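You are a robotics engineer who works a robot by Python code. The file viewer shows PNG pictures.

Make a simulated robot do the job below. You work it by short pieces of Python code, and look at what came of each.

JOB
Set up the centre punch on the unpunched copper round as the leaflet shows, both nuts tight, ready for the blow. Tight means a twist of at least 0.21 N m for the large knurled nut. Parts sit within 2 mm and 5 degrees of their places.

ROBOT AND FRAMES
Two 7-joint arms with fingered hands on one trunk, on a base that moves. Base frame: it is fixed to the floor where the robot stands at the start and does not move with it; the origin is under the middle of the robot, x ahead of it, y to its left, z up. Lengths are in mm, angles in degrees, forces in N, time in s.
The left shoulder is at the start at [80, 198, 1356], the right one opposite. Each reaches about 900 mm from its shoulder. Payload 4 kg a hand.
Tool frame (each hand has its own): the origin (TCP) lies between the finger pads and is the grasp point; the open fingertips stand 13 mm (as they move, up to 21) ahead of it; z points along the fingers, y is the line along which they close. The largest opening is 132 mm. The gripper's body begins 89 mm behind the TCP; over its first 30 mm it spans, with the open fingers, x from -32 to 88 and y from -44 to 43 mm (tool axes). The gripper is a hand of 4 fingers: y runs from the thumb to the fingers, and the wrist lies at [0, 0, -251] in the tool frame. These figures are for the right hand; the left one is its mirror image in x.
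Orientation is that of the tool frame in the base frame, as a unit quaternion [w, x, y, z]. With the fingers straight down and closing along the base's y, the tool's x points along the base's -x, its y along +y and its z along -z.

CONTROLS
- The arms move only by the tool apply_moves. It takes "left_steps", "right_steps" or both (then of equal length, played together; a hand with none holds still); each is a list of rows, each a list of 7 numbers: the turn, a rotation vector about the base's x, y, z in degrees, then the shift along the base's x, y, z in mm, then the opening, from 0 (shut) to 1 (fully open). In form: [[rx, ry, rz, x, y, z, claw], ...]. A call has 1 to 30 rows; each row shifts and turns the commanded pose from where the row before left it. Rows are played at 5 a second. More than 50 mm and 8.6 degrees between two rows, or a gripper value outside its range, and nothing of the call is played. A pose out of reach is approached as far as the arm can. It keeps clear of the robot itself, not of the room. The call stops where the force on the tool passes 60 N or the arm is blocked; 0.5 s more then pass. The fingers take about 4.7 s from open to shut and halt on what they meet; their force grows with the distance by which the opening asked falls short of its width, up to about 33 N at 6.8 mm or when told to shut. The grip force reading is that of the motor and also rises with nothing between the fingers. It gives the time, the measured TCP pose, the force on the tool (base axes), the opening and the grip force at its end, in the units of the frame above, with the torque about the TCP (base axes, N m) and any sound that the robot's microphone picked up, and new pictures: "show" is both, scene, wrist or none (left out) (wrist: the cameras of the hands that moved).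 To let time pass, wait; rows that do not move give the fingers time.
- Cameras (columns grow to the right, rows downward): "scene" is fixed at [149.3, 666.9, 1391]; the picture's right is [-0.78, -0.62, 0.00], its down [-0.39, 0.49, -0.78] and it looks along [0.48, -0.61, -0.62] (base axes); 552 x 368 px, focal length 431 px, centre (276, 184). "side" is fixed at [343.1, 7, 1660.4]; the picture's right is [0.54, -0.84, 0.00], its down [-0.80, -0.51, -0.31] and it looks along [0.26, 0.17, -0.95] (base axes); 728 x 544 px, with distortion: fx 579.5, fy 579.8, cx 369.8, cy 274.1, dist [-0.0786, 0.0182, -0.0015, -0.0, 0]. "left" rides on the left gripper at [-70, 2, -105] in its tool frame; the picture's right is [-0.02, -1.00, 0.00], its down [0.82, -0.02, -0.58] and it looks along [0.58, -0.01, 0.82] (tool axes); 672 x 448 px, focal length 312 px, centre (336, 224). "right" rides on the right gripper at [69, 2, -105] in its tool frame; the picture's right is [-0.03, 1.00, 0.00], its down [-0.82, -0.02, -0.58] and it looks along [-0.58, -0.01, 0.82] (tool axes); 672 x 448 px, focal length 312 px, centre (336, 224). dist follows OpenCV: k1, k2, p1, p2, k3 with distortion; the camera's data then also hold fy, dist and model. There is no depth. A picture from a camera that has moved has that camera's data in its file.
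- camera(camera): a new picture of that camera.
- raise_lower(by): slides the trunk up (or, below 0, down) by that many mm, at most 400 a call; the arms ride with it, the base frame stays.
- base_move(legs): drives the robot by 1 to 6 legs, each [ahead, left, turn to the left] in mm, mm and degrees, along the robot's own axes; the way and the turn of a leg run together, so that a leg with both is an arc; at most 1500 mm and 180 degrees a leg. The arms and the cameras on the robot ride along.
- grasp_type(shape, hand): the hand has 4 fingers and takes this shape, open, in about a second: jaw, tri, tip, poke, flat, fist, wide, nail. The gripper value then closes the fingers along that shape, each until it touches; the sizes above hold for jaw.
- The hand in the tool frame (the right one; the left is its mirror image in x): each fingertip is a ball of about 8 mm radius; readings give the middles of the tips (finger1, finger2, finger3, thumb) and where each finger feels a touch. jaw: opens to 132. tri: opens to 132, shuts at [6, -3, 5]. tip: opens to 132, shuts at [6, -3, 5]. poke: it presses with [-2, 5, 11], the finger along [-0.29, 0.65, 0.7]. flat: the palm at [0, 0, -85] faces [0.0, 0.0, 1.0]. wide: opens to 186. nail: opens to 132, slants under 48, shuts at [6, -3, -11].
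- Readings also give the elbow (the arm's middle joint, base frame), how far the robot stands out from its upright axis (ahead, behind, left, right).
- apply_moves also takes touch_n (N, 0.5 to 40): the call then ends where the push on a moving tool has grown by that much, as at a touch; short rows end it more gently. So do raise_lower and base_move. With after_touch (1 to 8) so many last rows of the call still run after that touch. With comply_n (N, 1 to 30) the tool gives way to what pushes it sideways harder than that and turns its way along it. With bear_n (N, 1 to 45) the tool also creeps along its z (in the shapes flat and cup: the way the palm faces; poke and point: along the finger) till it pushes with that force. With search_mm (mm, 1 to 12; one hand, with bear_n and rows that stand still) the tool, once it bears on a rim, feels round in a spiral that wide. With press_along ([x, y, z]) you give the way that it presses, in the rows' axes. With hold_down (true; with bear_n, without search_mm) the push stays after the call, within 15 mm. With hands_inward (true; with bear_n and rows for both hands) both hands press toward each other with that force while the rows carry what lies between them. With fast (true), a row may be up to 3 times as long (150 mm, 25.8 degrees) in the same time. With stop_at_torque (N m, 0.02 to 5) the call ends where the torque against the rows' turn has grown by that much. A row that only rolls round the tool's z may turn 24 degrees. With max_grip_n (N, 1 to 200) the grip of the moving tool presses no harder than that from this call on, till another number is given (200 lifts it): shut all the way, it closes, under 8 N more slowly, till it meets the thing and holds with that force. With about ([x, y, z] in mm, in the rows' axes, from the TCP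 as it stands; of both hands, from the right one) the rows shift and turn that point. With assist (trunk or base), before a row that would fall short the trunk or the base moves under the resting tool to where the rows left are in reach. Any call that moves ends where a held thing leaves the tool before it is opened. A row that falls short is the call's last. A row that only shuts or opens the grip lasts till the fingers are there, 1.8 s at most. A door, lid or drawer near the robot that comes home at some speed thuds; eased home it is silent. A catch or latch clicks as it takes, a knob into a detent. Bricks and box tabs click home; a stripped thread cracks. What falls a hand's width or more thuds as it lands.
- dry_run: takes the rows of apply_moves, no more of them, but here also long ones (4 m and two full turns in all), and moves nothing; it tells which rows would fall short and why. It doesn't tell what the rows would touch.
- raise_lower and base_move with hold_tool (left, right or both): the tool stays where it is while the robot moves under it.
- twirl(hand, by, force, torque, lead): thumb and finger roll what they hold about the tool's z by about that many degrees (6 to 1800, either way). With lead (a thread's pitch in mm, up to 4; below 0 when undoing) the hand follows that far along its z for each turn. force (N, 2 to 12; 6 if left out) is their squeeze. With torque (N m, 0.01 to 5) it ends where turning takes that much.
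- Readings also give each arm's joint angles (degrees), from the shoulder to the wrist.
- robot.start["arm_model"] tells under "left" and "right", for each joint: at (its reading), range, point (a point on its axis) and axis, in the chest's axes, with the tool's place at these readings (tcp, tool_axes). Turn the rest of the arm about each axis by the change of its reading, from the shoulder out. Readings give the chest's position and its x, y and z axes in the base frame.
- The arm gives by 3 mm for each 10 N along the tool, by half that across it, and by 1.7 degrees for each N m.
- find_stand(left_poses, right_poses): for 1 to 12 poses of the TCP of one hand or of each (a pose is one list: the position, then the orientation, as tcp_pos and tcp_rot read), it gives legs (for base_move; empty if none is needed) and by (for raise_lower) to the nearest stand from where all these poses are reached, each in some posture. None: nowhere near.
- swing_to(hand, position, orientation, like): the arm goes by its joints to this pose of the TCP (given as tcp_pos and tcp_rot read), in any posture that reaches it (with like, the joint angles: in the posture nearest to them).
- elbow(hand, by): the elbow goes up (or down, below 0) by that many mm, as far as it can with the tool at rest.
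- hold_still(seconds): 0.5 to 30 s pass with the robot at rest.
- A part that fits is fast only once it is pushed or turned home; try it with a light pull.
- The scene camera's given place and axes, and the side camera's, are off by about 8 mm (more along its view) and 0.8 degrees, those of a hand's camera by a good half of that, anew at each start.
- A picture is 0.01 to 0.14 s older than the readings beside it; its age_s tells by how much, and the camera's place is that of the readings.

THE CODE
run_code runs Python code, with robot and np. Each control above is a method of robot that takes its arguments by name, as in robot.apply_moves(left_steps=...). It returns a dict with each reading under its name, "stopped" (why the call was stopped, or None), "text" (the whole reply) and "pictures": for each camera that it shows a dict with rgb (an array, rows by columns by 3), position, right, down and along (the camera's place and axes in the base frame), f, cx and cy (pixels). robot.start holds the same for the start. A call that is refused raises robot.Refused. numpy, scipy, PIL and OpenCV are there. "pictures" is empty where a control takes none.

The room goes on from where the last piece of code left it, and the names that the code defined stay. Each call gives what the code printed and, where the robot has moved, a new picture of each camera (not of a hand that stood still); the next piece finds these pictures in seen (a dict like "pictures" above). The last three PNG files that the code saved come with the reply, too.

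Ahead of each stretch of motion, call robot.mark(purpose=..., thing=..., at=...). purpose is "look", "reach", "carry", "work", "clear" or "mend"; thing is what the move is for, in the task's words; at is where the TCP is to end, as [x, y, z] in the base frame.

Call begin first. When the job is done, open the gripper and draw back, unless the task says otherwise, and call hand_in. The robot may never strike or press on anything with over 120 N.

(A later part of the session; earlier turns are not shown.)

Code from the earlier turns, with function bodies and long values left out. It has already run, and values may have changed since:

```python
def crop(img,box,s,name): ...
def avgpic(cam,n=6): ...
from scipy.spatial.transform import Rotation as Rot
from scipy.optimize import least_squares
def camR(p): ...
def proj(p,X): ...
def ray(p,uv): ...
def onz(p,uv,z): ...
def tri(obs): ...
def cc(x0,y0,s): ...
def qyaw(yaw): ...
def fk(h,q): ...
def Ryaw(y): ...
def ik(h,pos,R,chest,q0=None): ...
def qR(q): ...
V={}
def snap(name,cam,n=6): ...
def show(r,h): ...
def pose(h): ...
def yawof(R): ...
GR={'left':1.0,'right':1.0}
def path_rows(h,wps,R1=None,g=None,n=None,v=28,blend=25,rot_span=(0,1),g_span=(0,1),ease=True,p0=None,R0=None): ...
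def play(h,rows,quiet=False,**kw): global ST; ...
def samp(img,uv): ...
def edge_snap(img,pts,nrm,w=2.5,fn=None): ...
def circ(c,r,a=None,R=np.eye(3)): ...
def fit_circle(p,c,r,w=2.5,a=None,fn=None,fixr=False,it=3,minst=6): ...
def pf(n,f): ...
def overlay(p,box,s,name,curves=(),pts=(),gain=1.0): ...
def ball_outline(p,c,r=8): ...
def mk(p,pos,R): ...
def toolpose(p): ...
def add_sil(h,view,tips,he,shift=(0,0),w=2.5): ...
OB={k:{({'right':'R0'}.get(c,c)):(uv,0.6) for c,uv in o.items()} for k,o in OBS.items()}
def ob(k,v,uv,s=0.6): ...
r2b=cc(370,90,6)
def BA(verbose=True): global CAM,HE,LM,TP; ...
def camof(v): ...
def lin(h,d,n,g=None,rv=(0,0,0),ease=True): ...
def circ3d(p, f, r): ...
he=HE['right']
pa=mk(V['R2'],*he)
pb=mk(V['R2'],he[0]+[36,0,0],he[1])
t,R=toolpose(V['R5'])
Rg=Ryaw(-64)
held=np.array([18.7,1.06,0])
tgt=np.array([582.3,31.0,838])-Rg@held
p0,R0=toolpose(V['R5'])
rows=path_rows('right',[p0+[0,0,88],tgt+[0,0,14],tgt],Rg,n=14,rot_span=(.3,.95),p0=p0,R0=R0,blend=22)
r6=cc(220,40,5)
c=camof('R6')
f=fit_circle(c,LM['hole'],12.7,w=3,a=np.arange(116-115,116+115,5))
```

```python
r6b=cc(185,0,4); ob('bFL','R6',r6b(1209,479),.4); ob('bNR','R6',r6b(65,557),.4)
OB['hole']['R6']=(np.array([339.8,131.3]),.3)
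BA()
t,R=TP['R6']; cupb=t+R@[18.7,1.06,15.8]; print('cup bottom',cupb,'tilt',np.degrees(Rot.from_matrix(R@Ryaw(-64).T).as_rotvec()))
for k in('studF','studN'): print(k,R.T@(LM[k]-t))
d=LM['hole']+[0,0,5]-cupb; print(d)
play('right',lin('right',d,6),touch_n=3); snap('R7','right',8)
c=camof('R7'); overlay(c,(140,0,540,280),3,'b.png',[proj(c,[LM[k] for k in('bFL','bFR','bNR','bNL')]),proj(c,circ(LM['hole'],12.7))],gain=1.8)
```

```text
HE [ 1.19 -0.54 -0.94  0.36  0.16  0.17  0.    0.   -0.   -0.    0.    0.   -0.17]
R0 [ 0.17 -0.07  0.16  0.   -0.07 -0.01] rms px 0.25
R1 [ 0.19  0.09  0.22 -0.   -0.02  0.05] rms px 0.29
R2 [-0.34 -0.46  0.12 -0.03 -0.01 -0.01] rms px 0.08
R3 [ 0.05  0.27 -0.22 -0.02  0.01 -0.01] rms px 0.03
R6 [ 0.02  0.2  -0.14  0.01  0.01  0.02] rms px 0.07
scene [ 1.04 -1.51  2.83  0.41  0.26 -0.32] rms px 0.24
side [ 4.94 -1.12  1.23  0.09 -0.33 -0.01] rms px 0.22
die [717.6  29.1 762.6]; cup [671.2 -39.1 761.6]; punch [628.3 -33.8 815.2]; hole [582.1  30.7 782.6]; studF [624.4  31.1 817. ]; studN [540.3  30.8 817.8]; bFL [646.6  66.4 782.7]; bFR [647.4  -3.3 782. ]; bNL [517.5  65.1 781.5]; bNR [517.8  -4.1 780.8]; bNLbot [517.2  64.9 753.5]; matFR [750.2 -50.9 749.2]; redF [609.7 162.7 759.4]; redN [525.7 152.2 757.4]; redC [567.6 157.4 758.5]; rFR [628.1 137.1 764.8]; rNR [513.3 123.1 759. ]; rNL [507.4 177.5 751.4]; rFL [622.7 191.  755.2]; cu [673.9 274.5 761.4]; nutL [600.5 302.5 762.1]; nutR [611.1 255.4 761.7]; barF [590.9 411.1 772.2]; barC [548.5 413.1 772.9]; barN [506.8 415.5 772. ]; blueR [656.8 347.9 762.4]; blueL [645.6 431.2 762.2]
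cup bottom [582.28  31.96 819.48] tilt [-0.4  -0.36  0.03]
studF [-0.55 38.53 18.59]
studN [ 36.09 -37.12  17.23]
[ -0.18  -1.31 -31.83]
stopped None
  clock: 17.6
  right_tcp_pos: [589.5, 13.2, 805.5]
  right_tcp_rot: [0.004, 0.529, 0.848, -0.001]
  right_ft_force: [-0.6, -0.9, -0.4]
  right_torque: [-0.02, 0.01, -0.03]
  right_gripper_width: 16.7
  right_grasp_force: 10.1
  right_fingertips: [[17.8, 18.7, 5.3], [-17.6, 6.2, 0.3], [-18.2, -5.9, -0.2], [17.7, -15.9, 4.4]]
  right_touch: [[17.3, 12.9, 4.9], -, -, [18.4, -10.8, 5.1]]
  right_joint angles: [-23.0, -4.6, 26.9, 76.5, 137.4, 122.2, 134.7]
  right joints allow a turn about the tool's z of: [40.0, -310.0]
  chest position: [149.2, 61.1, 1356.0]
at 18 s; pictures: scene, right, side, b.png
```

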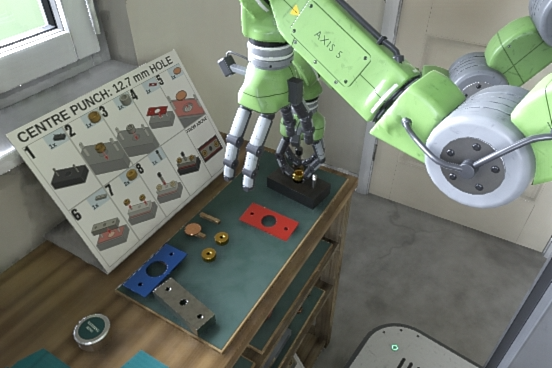

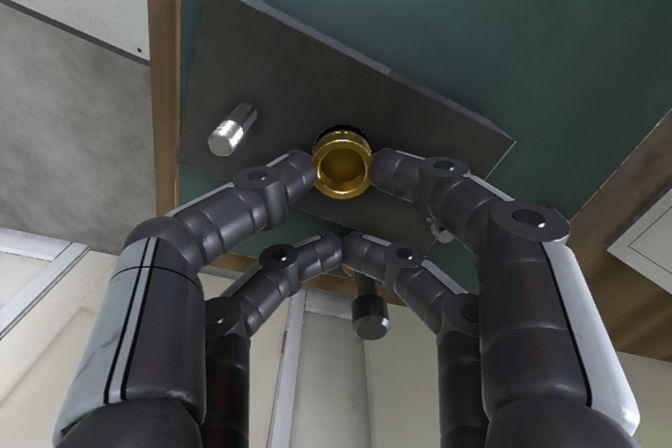

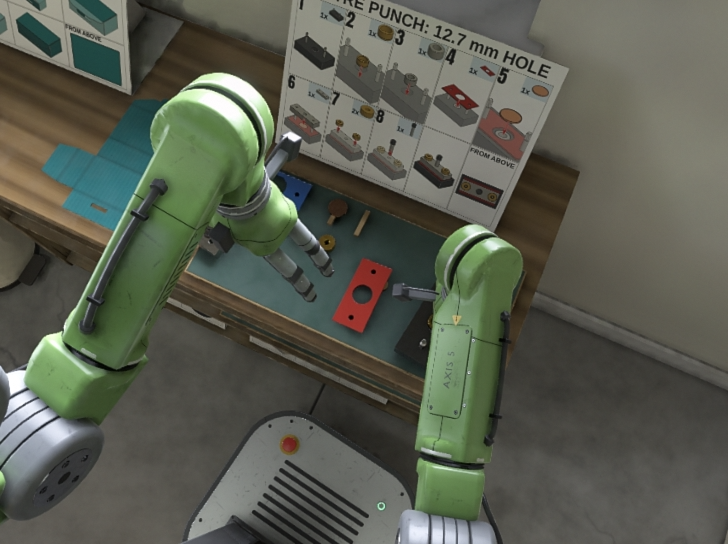

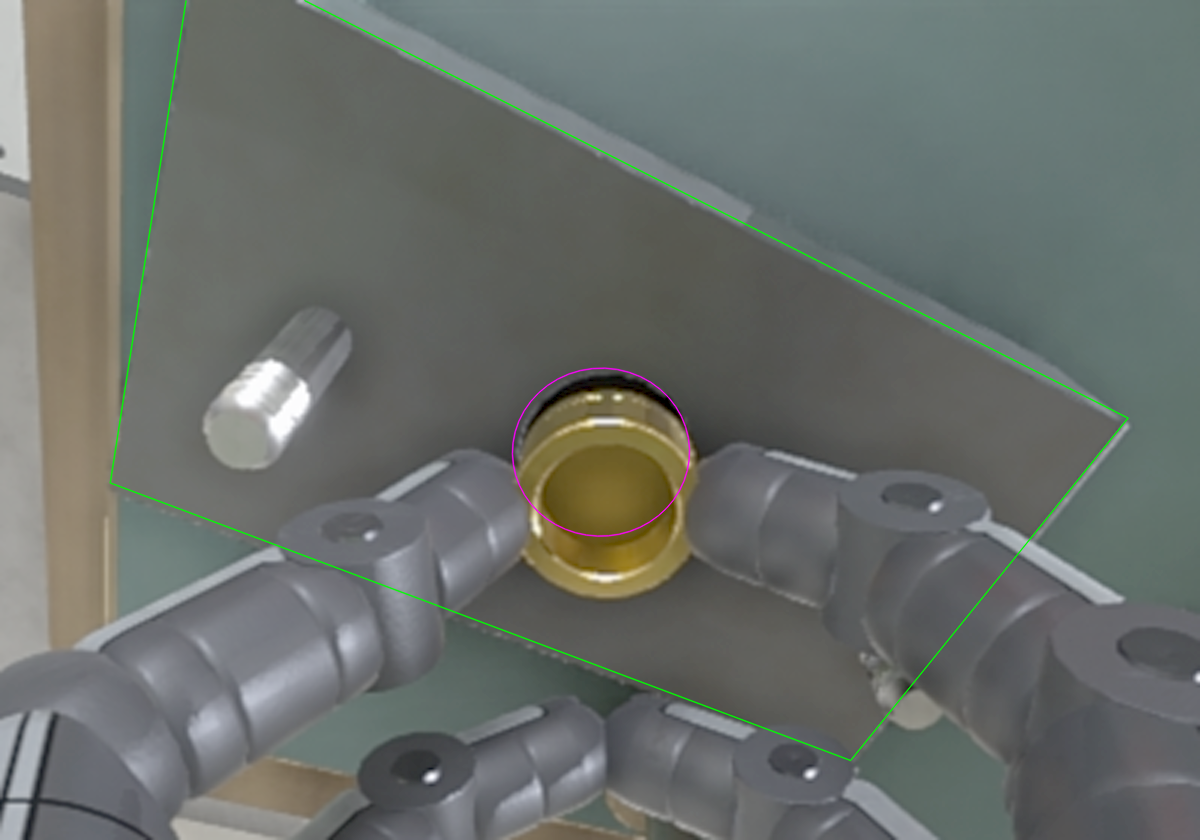

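```python
BLK=dict(c=np.array([582.3,30.9,782.0]),yaw=0.5)
def blk(x,y,z=0):
    a=np.radians(BLK['yaw']); return BLK['c']+[x*np.cos(a)-y*np.sin(a),x*np.sin(a)+y*np.cos(a),z]
def seg(a,b,n=25):
    a=np.array(a,float);b=np.array(b,float); t=np.linspace(0,1,n)[:,None]; return a+(b-a)*t,np.tile((b-a)/np.linalg.norm(b-a),(n,1))
def arc(c,r,a0,a1,st=6):
    a=np.arange(a0,a1,st); P=circ(c,r,a); T=circ(c,r,a+.5)-P; return P,T/np.linalg.norm(T,axis=1)[:,None]
def locate(v,curves,pts=(),w=4,name=None,box=None,s=3,sig=.6,minst=5):
    p=V[v]; he=HE[p['cam']]; t0,R0=toolpose(p); x=np.zeros(6)
    P=np.concatenate([c[0] for c in curves]); T=np.concatenate([c[1] for c in curves])
    def cam(x):
        R=Rot.from_rotvec(np.radians(x[3:])).as_matrix()@R0; t=t0+x[:3]; return mk(p,t+R@he[0],R@he[1]),t,R
    pri=np.array([.8,.8,.7,.12,.12,.15])
    fp=lambda c:np.concatenate([(proj(c,X)[0]-uv)/.35 for X,uv in pts]+[[]])
    if len(pts): x=least_squares(lambda x:np.r_[x/pri,fp(cam(x)[0])],x).x; w=min(w,2)
    for it in range(3):
        c=cam(x)[0]; uv=proj(c,P); tg=proj(c,P+T*.3)-uv; n=np.stack([tg[:,1],-tg[:,0]],1); n/=np.linalg.norm(n,axis=1)[:,None]
        e,st=edge_snap(p['rgb'],uv,n,w if it==0 else 1.3); ok=(st>minst)&(uv[:,0]>2)&(uv[:,0]<670)&(uv[:,1]>2)&(uv[:,1]<446)
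        def f(x):
            c=cam(x)[0]; return np.r_[x/pri,np.sum((proj(c,P[ok])-e[ok])*n[ok],1)/sig,fp(c)]
        sol=least_squares(f,x,loss='soft_l1'); x=sol.x
    c,t,R=cam(x); CAM[v]=c; TP[v]=(t,R)
    print(v,'dpose',x,'n',ok.sum(),'rms px %.2f'%(np.sqrt(np.mean(sol.fun[6:6+ok.sum()]**2))*sig),'tcp',t,'yaw %.2f'%yawof(R),'z axis',np.degrees(R[:2,2]))
    if name: overlay(c,box,s,name,[np.r_[proj(c,cv_[0]),proj(c,cv_[0])[::-1]] for cv_ in curves],e[ok],gain=1.8)
    return c,t,R
r7=cc(140,0,3)
cur=[seg(blk(-45,35),blk(63,35)),seg(blk(-65,-33),blk(-65,20)),seg(blk(65,33),blk(65,12),10),seg(blk(-63,-35),blk(-42,-35),10),seg(blk(-5,-35),blk(18,-35),10),arc(blk(0,0),12.7,116-50,116+50)]
c,t,R=locate('R7',cur,[(LM['studN'],r7(242,432))],name='a.png',box=(140,0,540,280))
for k in('studF','studN'): print(k,R.T@(LM[k]-t))
cupb=t+R@[18.7,1.06,15.8]; print(cupb,blk(0,0)-cupb)
pt=mk(V['R7'],*HE['right'])
overlay(c,(300,115,385,205),11,'b.png',[proj(pt,circ([18.7,1.06,4.3],12.3)),proj(pt,circ([18.7,1.06,15.3],12.3)),proj(c,circ(blk(0,0),12.7))],gain=1.6)
```

```text
R7 dpose [-0.6   0.57  0.45  0.43  0.08  0.19] n 82 rms px 0.38 tcp [589.25  14.28 805.92] yaw -63.73 z axis [0.31 0.07]
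studF [ -0.5   39.03 -10.83]
studN [ 36.46 -36.46 -12.11]
[582.01  31.54 790.11] [ 0.29 -0.64 -8.11]
at 18 s; pictures: a.png, b.png
```

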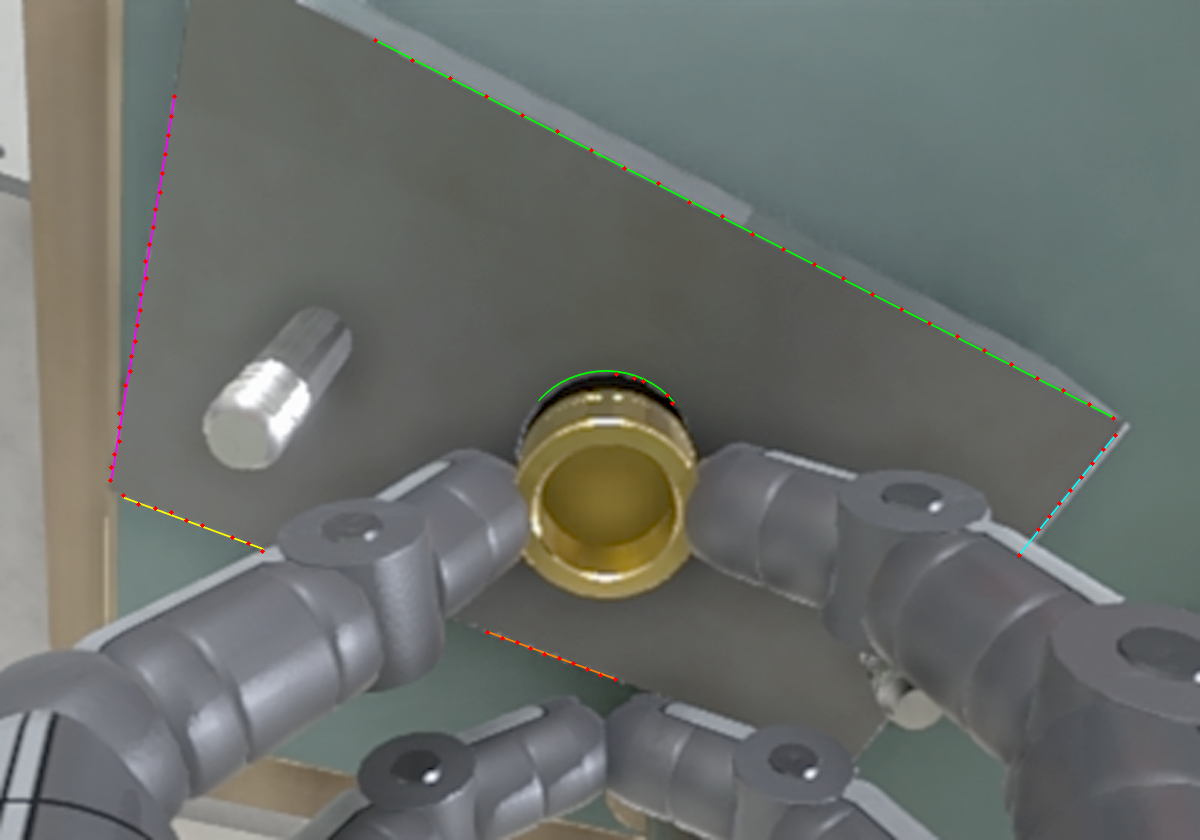

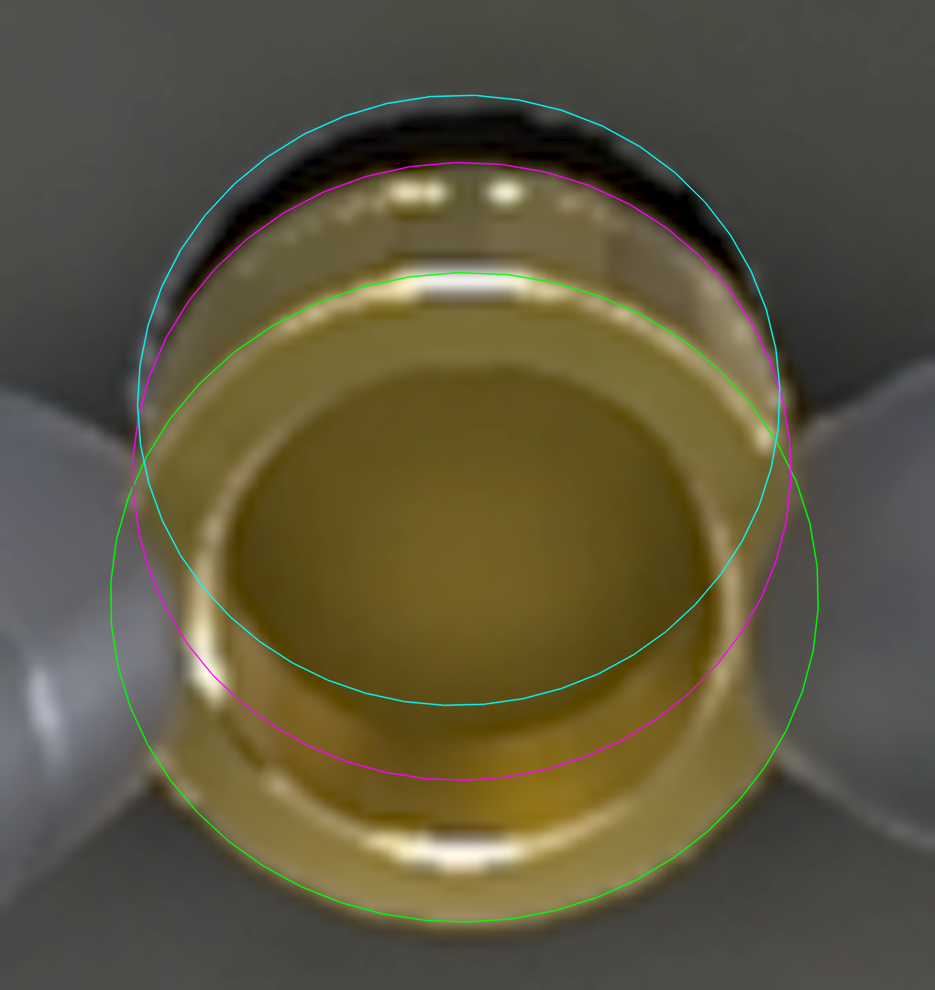

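```python
g=GR['right']
rows=[[0,0,0,.4,-.85,-2.5,g],[0,0,0,0,0,-2.5,g]]+[[0,0,0,0,0,-1.2,g]]*6
play('right',rows,touch_n=2.5); snap('R8','right',8)
c,t,R=locate('R8',cur[:5],name='a.png',box=(140,0,540,280))
cupb=t+R@[18.7,1.06,15.8]; print(cupb,blk(0,0)-cupb)
overlay(c,(300,115,385,205),11,'b.png',[proj(pt,circ([18.7,1.06,4.3],12.3))],gain=1.6)
```

```text
stopped stopped in row 8 (right hand): the force on the tool changed by as much as was asked; the commanded pose now lies on the row's line, as far along as the tool got
  clock: 19.6
  right_tcp_pos: [590.8, 12.2, 796.4]
  right_tcp_rot: [0.004, 0.529, 0.848, -0.001]
  right_ft_force: [-0.2, -0.2, 0.3]
  right_torque: [0.01, 0.05, 0.01]
  right_gripper_width: 16.7
  right_grasp_force: 9.9
  right_fingertips: [[17.8, 18.7, 5.3], [-17.6, 6.2, 0.3], [-18.2, -5.9, -0.2], [17.7, -15.9, 4.4]]
  right_touch: [[17.4, 13.4, 5.7], -, -, [18.9, -10.5, 5.4]]
  right_joint angles: [-22.8, -4.0, 25.5, 75.8, 138.7, 120.0, 135.8]
  right joints allow a turn about the tool's z of: [30.0, -310.0]
  chest position: [149.4, 61.0, 1356.1]
  stopped in row 8 (right hand): the force on the tool changed by as much as was asked; the commanded pose now lies on the row's line, as far along as the tool got
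R8 dpose [-0.16  0.99  0.45  0.06  0.03  0.19] n 69 rms px 0.46 tcp [590.14  13.25 797.17] yaw -63.72 z axis [ 0.3  -0.28]
[582.89  30.41 781.25] [-0.59  0.49  0.75]
at 20 s; pictures: scene, right, side, a.png, b.png
```

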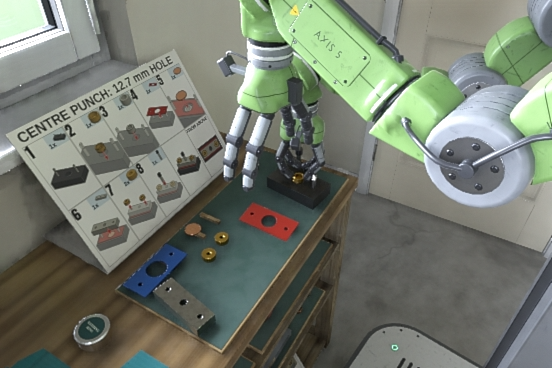

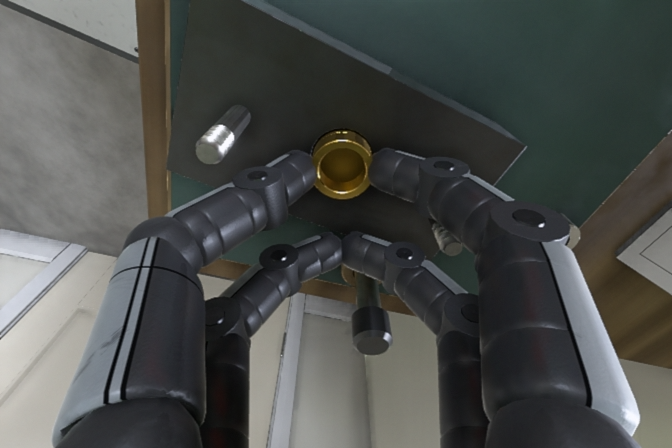

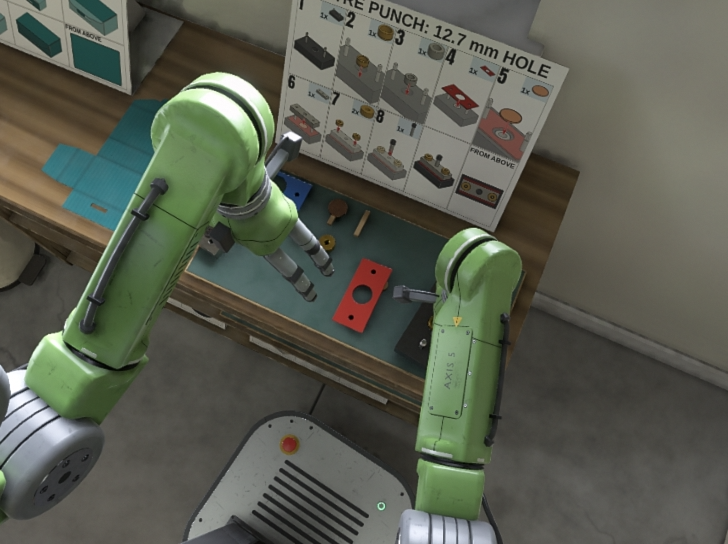

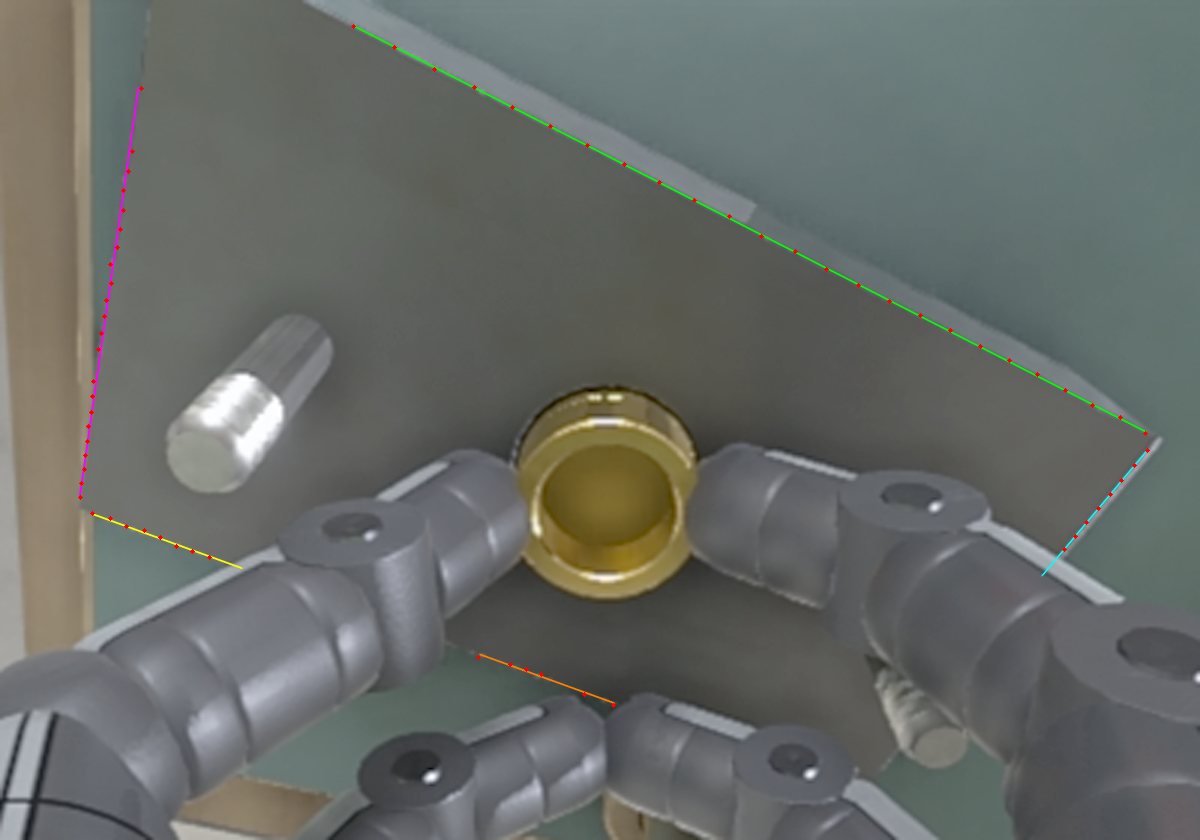

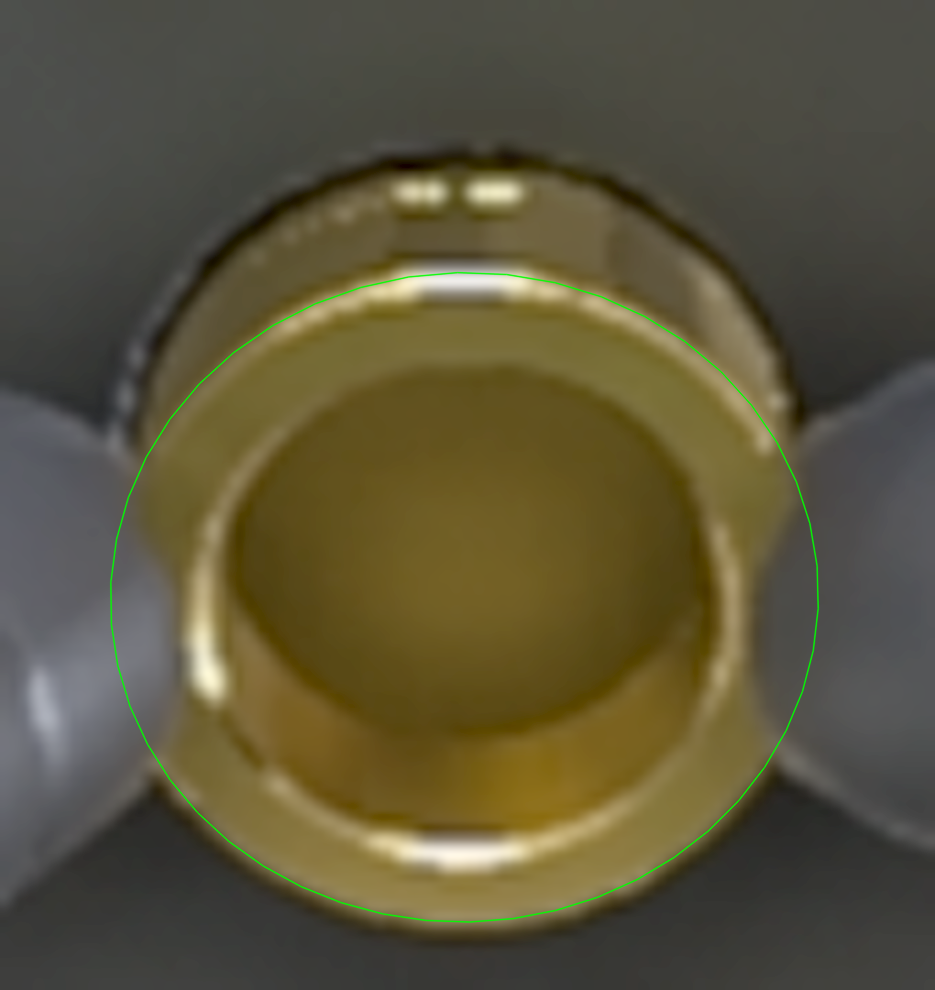

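```python
rows=[[0,0,0,-.3,.25,-.7,g],[0,0,0,0,0,-.8,g]]
play('right',rows); snap('R9','right',8)
c,t,R=locate('R9',cur[:5])
cupb=t+R@[18.7,1.06,15.8]; print(cupb,blk(0,0)-cupb)
overlay(c,(300,115,385,205),11,'b.png',[proj(pt,circ([18.7,1.06,4.3],12.3))],gain=1.6)
```

```text
stopped None
  clock: 20.0
  right_tcp_pos: [590.7, 12.3, 796.3]
  right_tcp_rot: [0.003, 0.529, 0.848, -0.002]
  right_ft_force: [0.6, -1.1, 1.2]
  right_torque: [0.01, 0.06, 0.02]
  right_gripper_width: 16.7
  right_grasp_force: 9.8
  right_fingertips: [[17.8, 18.7, 5.3], [-17.6, 6.2, 0.3], [-18.2, -5.9, -0.2], [17.7, -15.9, 4.4]]
  right_touch: [[18.2, 13.0, 5.3], -, -, [18.8, -11.3, 6.1]]
  right_joint angles: [-22.8, -3.9, 25.5, 75.7, 138.7, 120.0, 135.8]
  right joints allow a turn about the tool's z of: [30.0, -310.0]
  chest position: [149.2, 61.0, 1356.1]
R9 dpose [-0.13  1.07  0.49  0.01  0.02  0.18] n 73 rms px 0.45 tcp [590.09  13.4  797.14] yaw -63.73 z axis [ 0.2  -0.34]
[582.82  30.54 781.22] [-0.52  0.36  0.78]
at 20 s; pictures: scene, side, b.png
```

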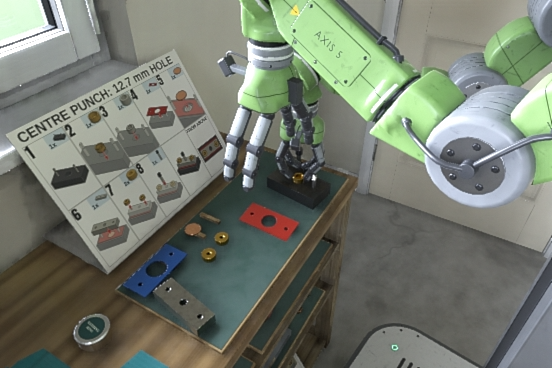

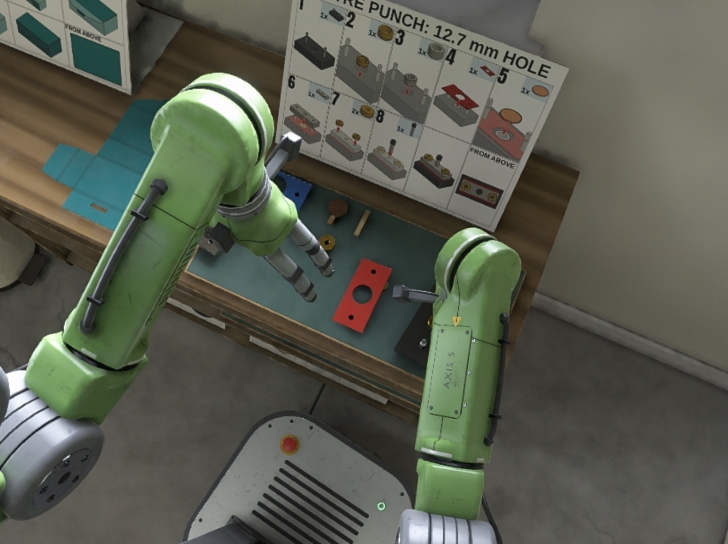

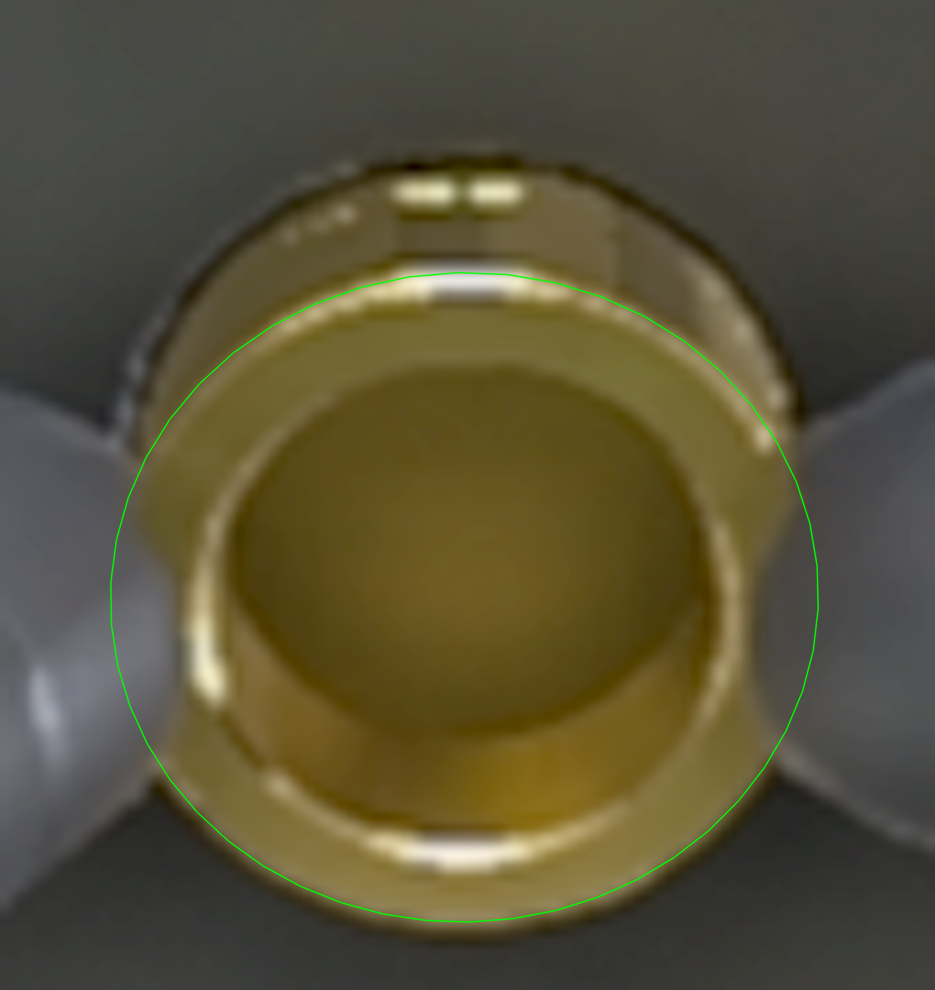

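```python
robot.mark(purpose='clear',thing='brass cup',at=[590,13,797])
play('right',[[0,0,0,0,0,0,33/132]]); snap('R10','right',8)
c,t,R=locate('R10',cur[:5])
overlay(c,(280,105,405,225),9,'b.png',[],gain=1.6)
```

```text
stopped None
  clock: 21.5
  right_tcp_pos: [589.7, 13.1, 794.3]
  right_tcp_rot: [0.004, 0.529, 0.848, -0.001]
  right_ft_force: [0.9, -0.3, 1.4]
  right_mean force: [0.02, -0.29, 1.59]
  right_torque: [-0.02, 0.0, -0.01]
  right_gripper_width: 38.6
  right_grasp_force: 10.2
  right_fingertips: [[18.4, 29.5, 4.8], [-17.6, 21.4, 4.8], [-18.8, -21.4, 4.8], [17.9, -28.0, 4.8]]
  right_touch: [[21.1, 27.7, 14.2], -, -, -]
  right_joint angles: [-22.9, -3.9, 25.4, 75.7, 138.9, 119.8, 136.0]
  right joints allow a turn about the tool's z of: [30.0, -310.0]
  chest position: [148.1, 59.7, 1355.5]
R10 dpose [ 0.61  1.09  1.7   0.07 -0.01  0.11] n 71 rms px 0.46 tcp [590.01  14.14 796.73] yaw -63.83 z axis [ 0.36 -0.18]
at 22 s; pictures: scene, right, side, b.png
```

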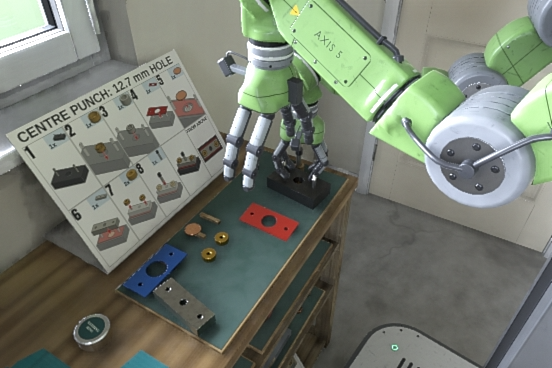

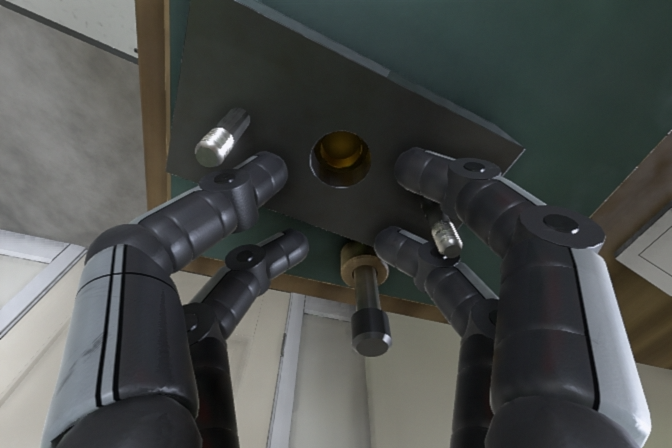

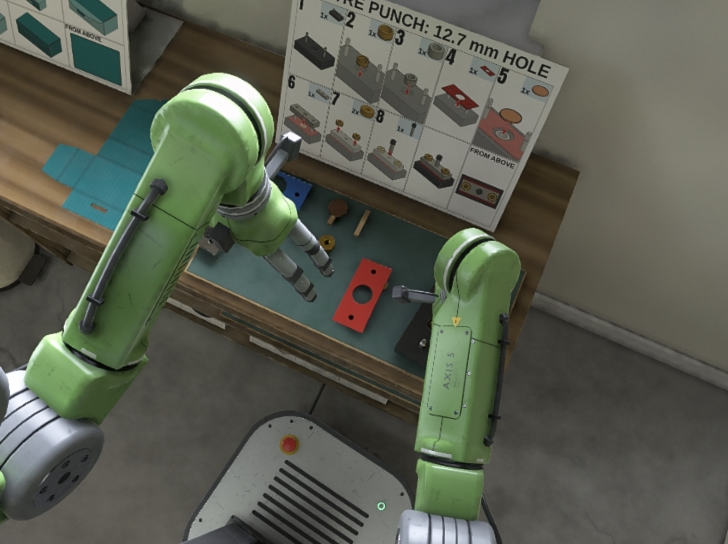

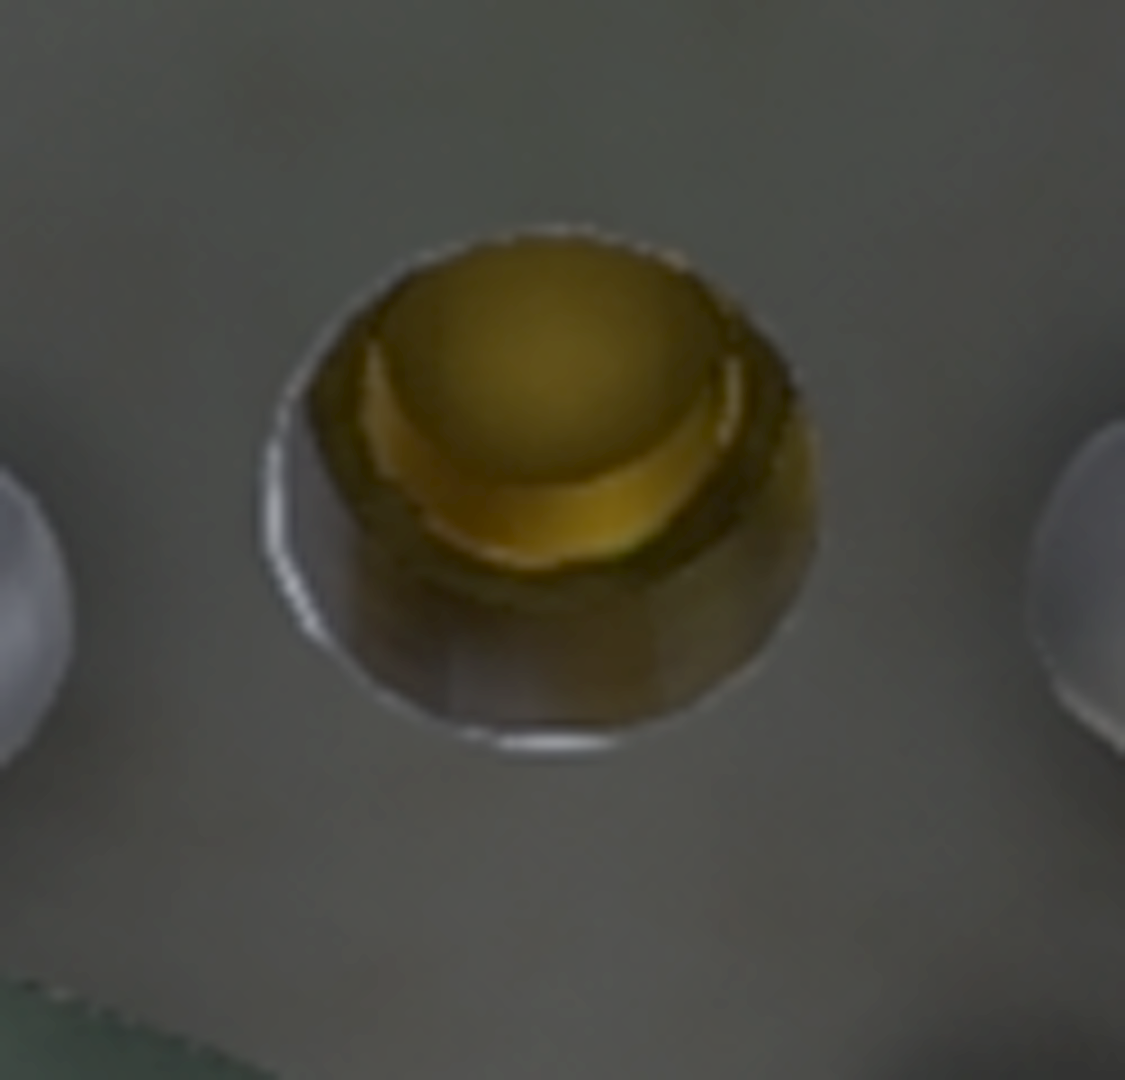

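```python
f=fit_circle(c,blk(0,0),12.7,w=2); pf('hole',f)
overlay(c,(300,120,385,200),10,'a.png',[proj(c,circ(blk(0,0,-14),8.9)),proj(c,circ(blk(0,0,-14),12.3)),proj(c,circ(blk(0,0),12.7))],gain=1.8)
pa=mk(V['R2'],*HE['right']); o,d=ray(pa,(557,221)); print('pip',o+d*(30-o[0])/d[0])
LEAF=[tri([(CAM['side'],np.array(a,float)),(CAM['scene'],np.array(b,float))])[0] for a,b in [((494,232),(235,160)),((276,142),(108,274)),((569,68),(174,49))]]
print(LEAF); nl=np.cross(LEAF[1]-LEAF[0],LEAF[2]-LEAF[0]); nl/=-np.linalg.norm(nl)*np.sign(nl[0])
for y in (-30,-45,-64):
    Rg=Ryaw(y); tg=np.array([718,29.4,766])-Rg@[18,0,0]
    print(y,[round(float(nl@(tg+Rg@k-LEAF[0]))) for k in ([-18,28,5],[-18,42,-13],[-18,60,-40],[18,60,-40],[-35,45,-100])])
```

```text
hole [582.63  30.9  782.  ] r 12.25 rms 0.17 n 46 [341.12 160.81]
pip [ 30.    48.68 -47.43]
[array([783.32,  28.3 , 747.69]), array([728.98, 446.94, 743.51]), array([ 931.16,   49.53, 1008.74])]
-30 [23, 25, 29, 54, 55]
-45 [24, 24, 25, 44, 56]
-64 [30, 27, 26, 36, 63]
at 22 s; pictures: a.png
```

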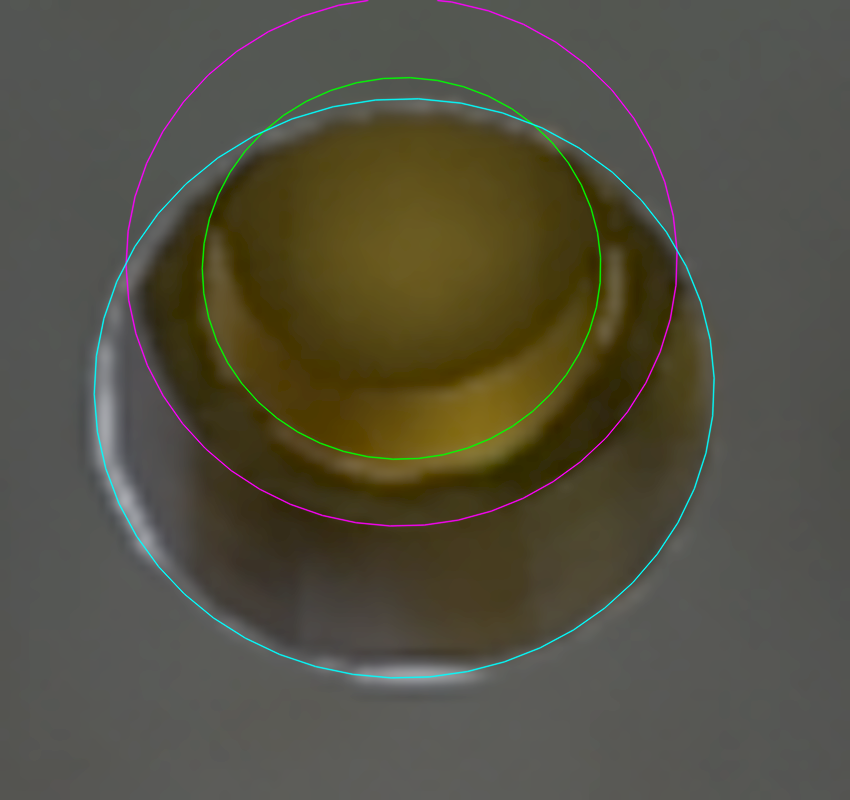

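```python
Rg=Ryaw(-64); tgt=np.array([718.1,29.3,785])-Rg@[18,0,0]
robot.mark(purpose='reach',thing='steel die',at=[float(tgt[0]),float(tgt[1]),766])
p0,R0=TP['R10']
rows=path_rows('right',[p0+[0,0,62],[tgt[0],tgt[1],850],tgt],Rg,g=38/132,n=14,p0=p0-[0,0,1],R0=R0,blend=20,g_span=(.3,.6))
print(robot.dry_run(right_steps=rows)['text'])
play('right',rows); snap('R11','right',8)
c=camof('R11'); t,R=toolpose(V['R11'])
for rr,z in [(12.25,762.5),(6.35,763.5)]:
    f=fit_circle(c,[718,29.3,z],rr,w=5); pf('die',f); print(R.T@(circ3d(c,f,rr)-t),R.T@(f['c']-t))
overlay(c,(270,100,420,220),8,'a.png',[proj(c,circ(f['c'],f['r']))],gain=1.3)
```

```text
every row is in reach
right fingertips at the last pose, as now bent (base frame): [[743.0, 41.0, 779.0], [753.0, 6.0, 779.0], [714.0, -14.0, 779.0], [693.0, 16.0, 779.0]]
stopped None
  clock: 24.7
  right_tcp_pos: [725.5, 12.4, 783.9]
  right_tcp_rot: [-0.001, 0.53, 0.848, -0.001]
  right_ft_force: [0.1, 0.1, 0.0]
  right_torque: [-0.01, 0.01, -0.02]
  right_gripper_width: 37.4
  right_grasp_force: 0.1
  right_fingertips: [[18.2, 27.3, 5.1], [-17.7, 26.3, 5.7], [-17.8, -25.9, 4.7], [18.1, -26.4, 5.2]]
  right_joint angles: [-16.8, 30.7, 8.1, 45.3, 148.4, 101.4, 139.4]
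  right joints allow a turn about the tool's z of: [30.0, -320.0]
  chest position: [150.1, 60.8, 1355.3]
die [716.91  28.78 762.5 ] r 12.16 rms 0.12 n 48 [339.66 155.68]
[17.74  0.11 21.52] [18.15  0.11 20.55]
die [716.94  28.83 763.5 ] r 6.30 rms 0.11 n 48 [339.78 156.56]
[17.75  0.16 20.54] [18.17  0.16 19.55]
at 25 s; pictures: scene, right, side, a.png
```

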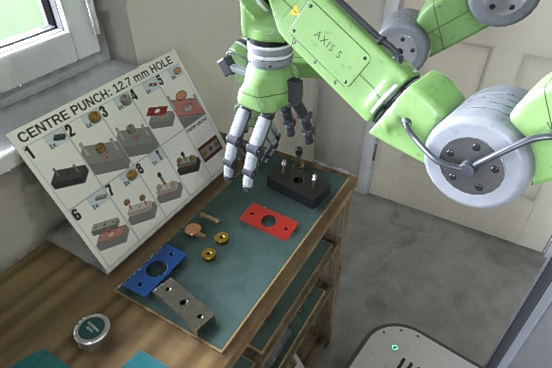

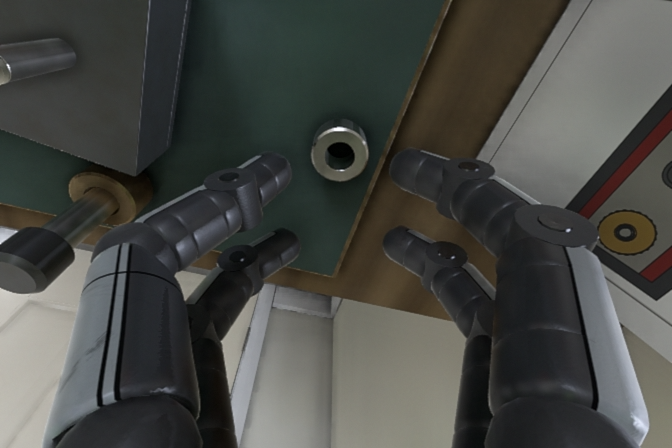

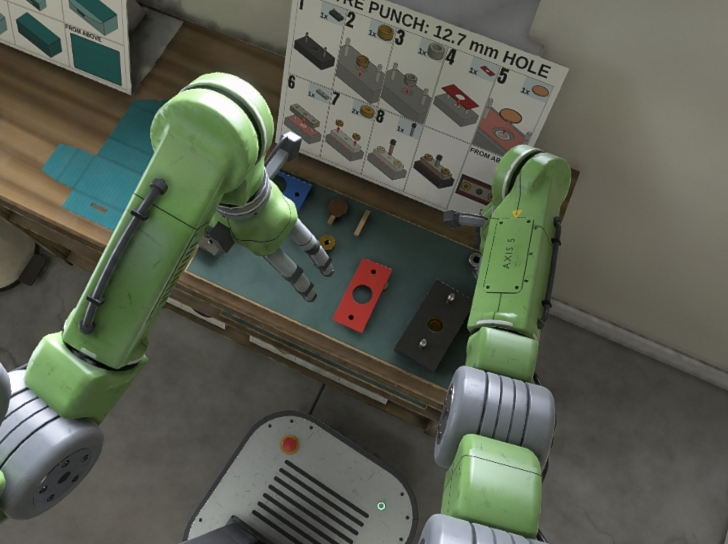

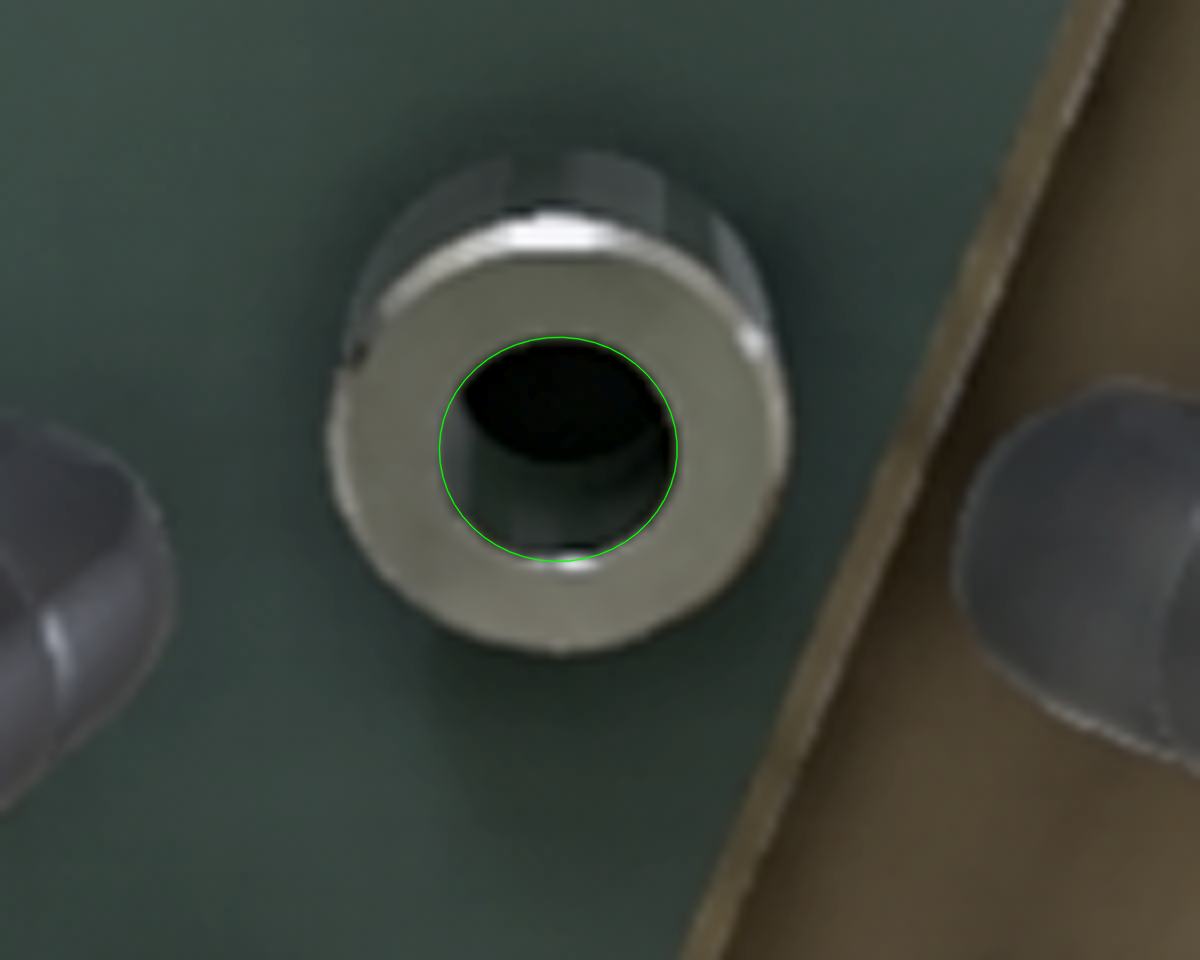

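```python
rows=lin('right',[0,0,-17.5],4,g=31/132)+[[0,0,0,0,0,0,13/132]]*2
play('right',rows,max_grip_n=10); snap('R12','right',8)
c=camof('R12'); t,R=toolpose(V['R12'])
for rr,z in [(12.25,762.5),(6.35,763.5)]:
    f=fit_circle(c,t+R@[18,1,3],rr,w=4); pf('die',f); print(R.T@(circ3d(c,f,rr)-t),R.T@(f['c']-t))
overlay(c,(270,110,420,220),8,'a.png',[proj(c,circ(f['c'],f['r']))],gain=1.3)
```

```text
stopped None
  clock: 27.1
  right_tcp_pos: [725.7, 11.8, 765.8]
  right_tcp_rot: [0.0, 0.53, 0.848, -0.001]
  right_ft_force: [-0.3, 0.6, -0.3]
  right_mean force: [-0.1, -0.02, 0.46]
  right_torque: [-0.02, -0.02, 0.02]
  right_gripper_width: 15.8
  right_grasp_force: 9.7
  right_fingertips: [[17.7, 18.0, 4.5], [-18.0, 5.8, 2.2], [-17.9, -5.9, 1.9], [17.9, -16.6, 5.2]]
  right_touch: [[19.5, 12.3, 4.1], -, -, [17.8, -12.0, 5.0]]
  right_joint angles: [-16.8, 32.8, 5.3, 42.5, 150.5, 96.6, 141.5]
  right joints allow a turn about the tool's z of: [30.0, -320.0]
  chest position: [149.9, 60.8, 1355.3]
die [716.93  28.61 763.09] r 12.01 rms 0.11 n 38 [340.4  173.59]
[17.23  0.35  5.17] [18.28  0.36  3.  ]
die [717.17  28.23 763.09] r 6.35 rms 0.11 n 48 [340.55 174.67]
[17.8   0.41  3.05] [17.83  0.41  3.  ]
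at 27 s; pictures: scene, right, side, a.png
```

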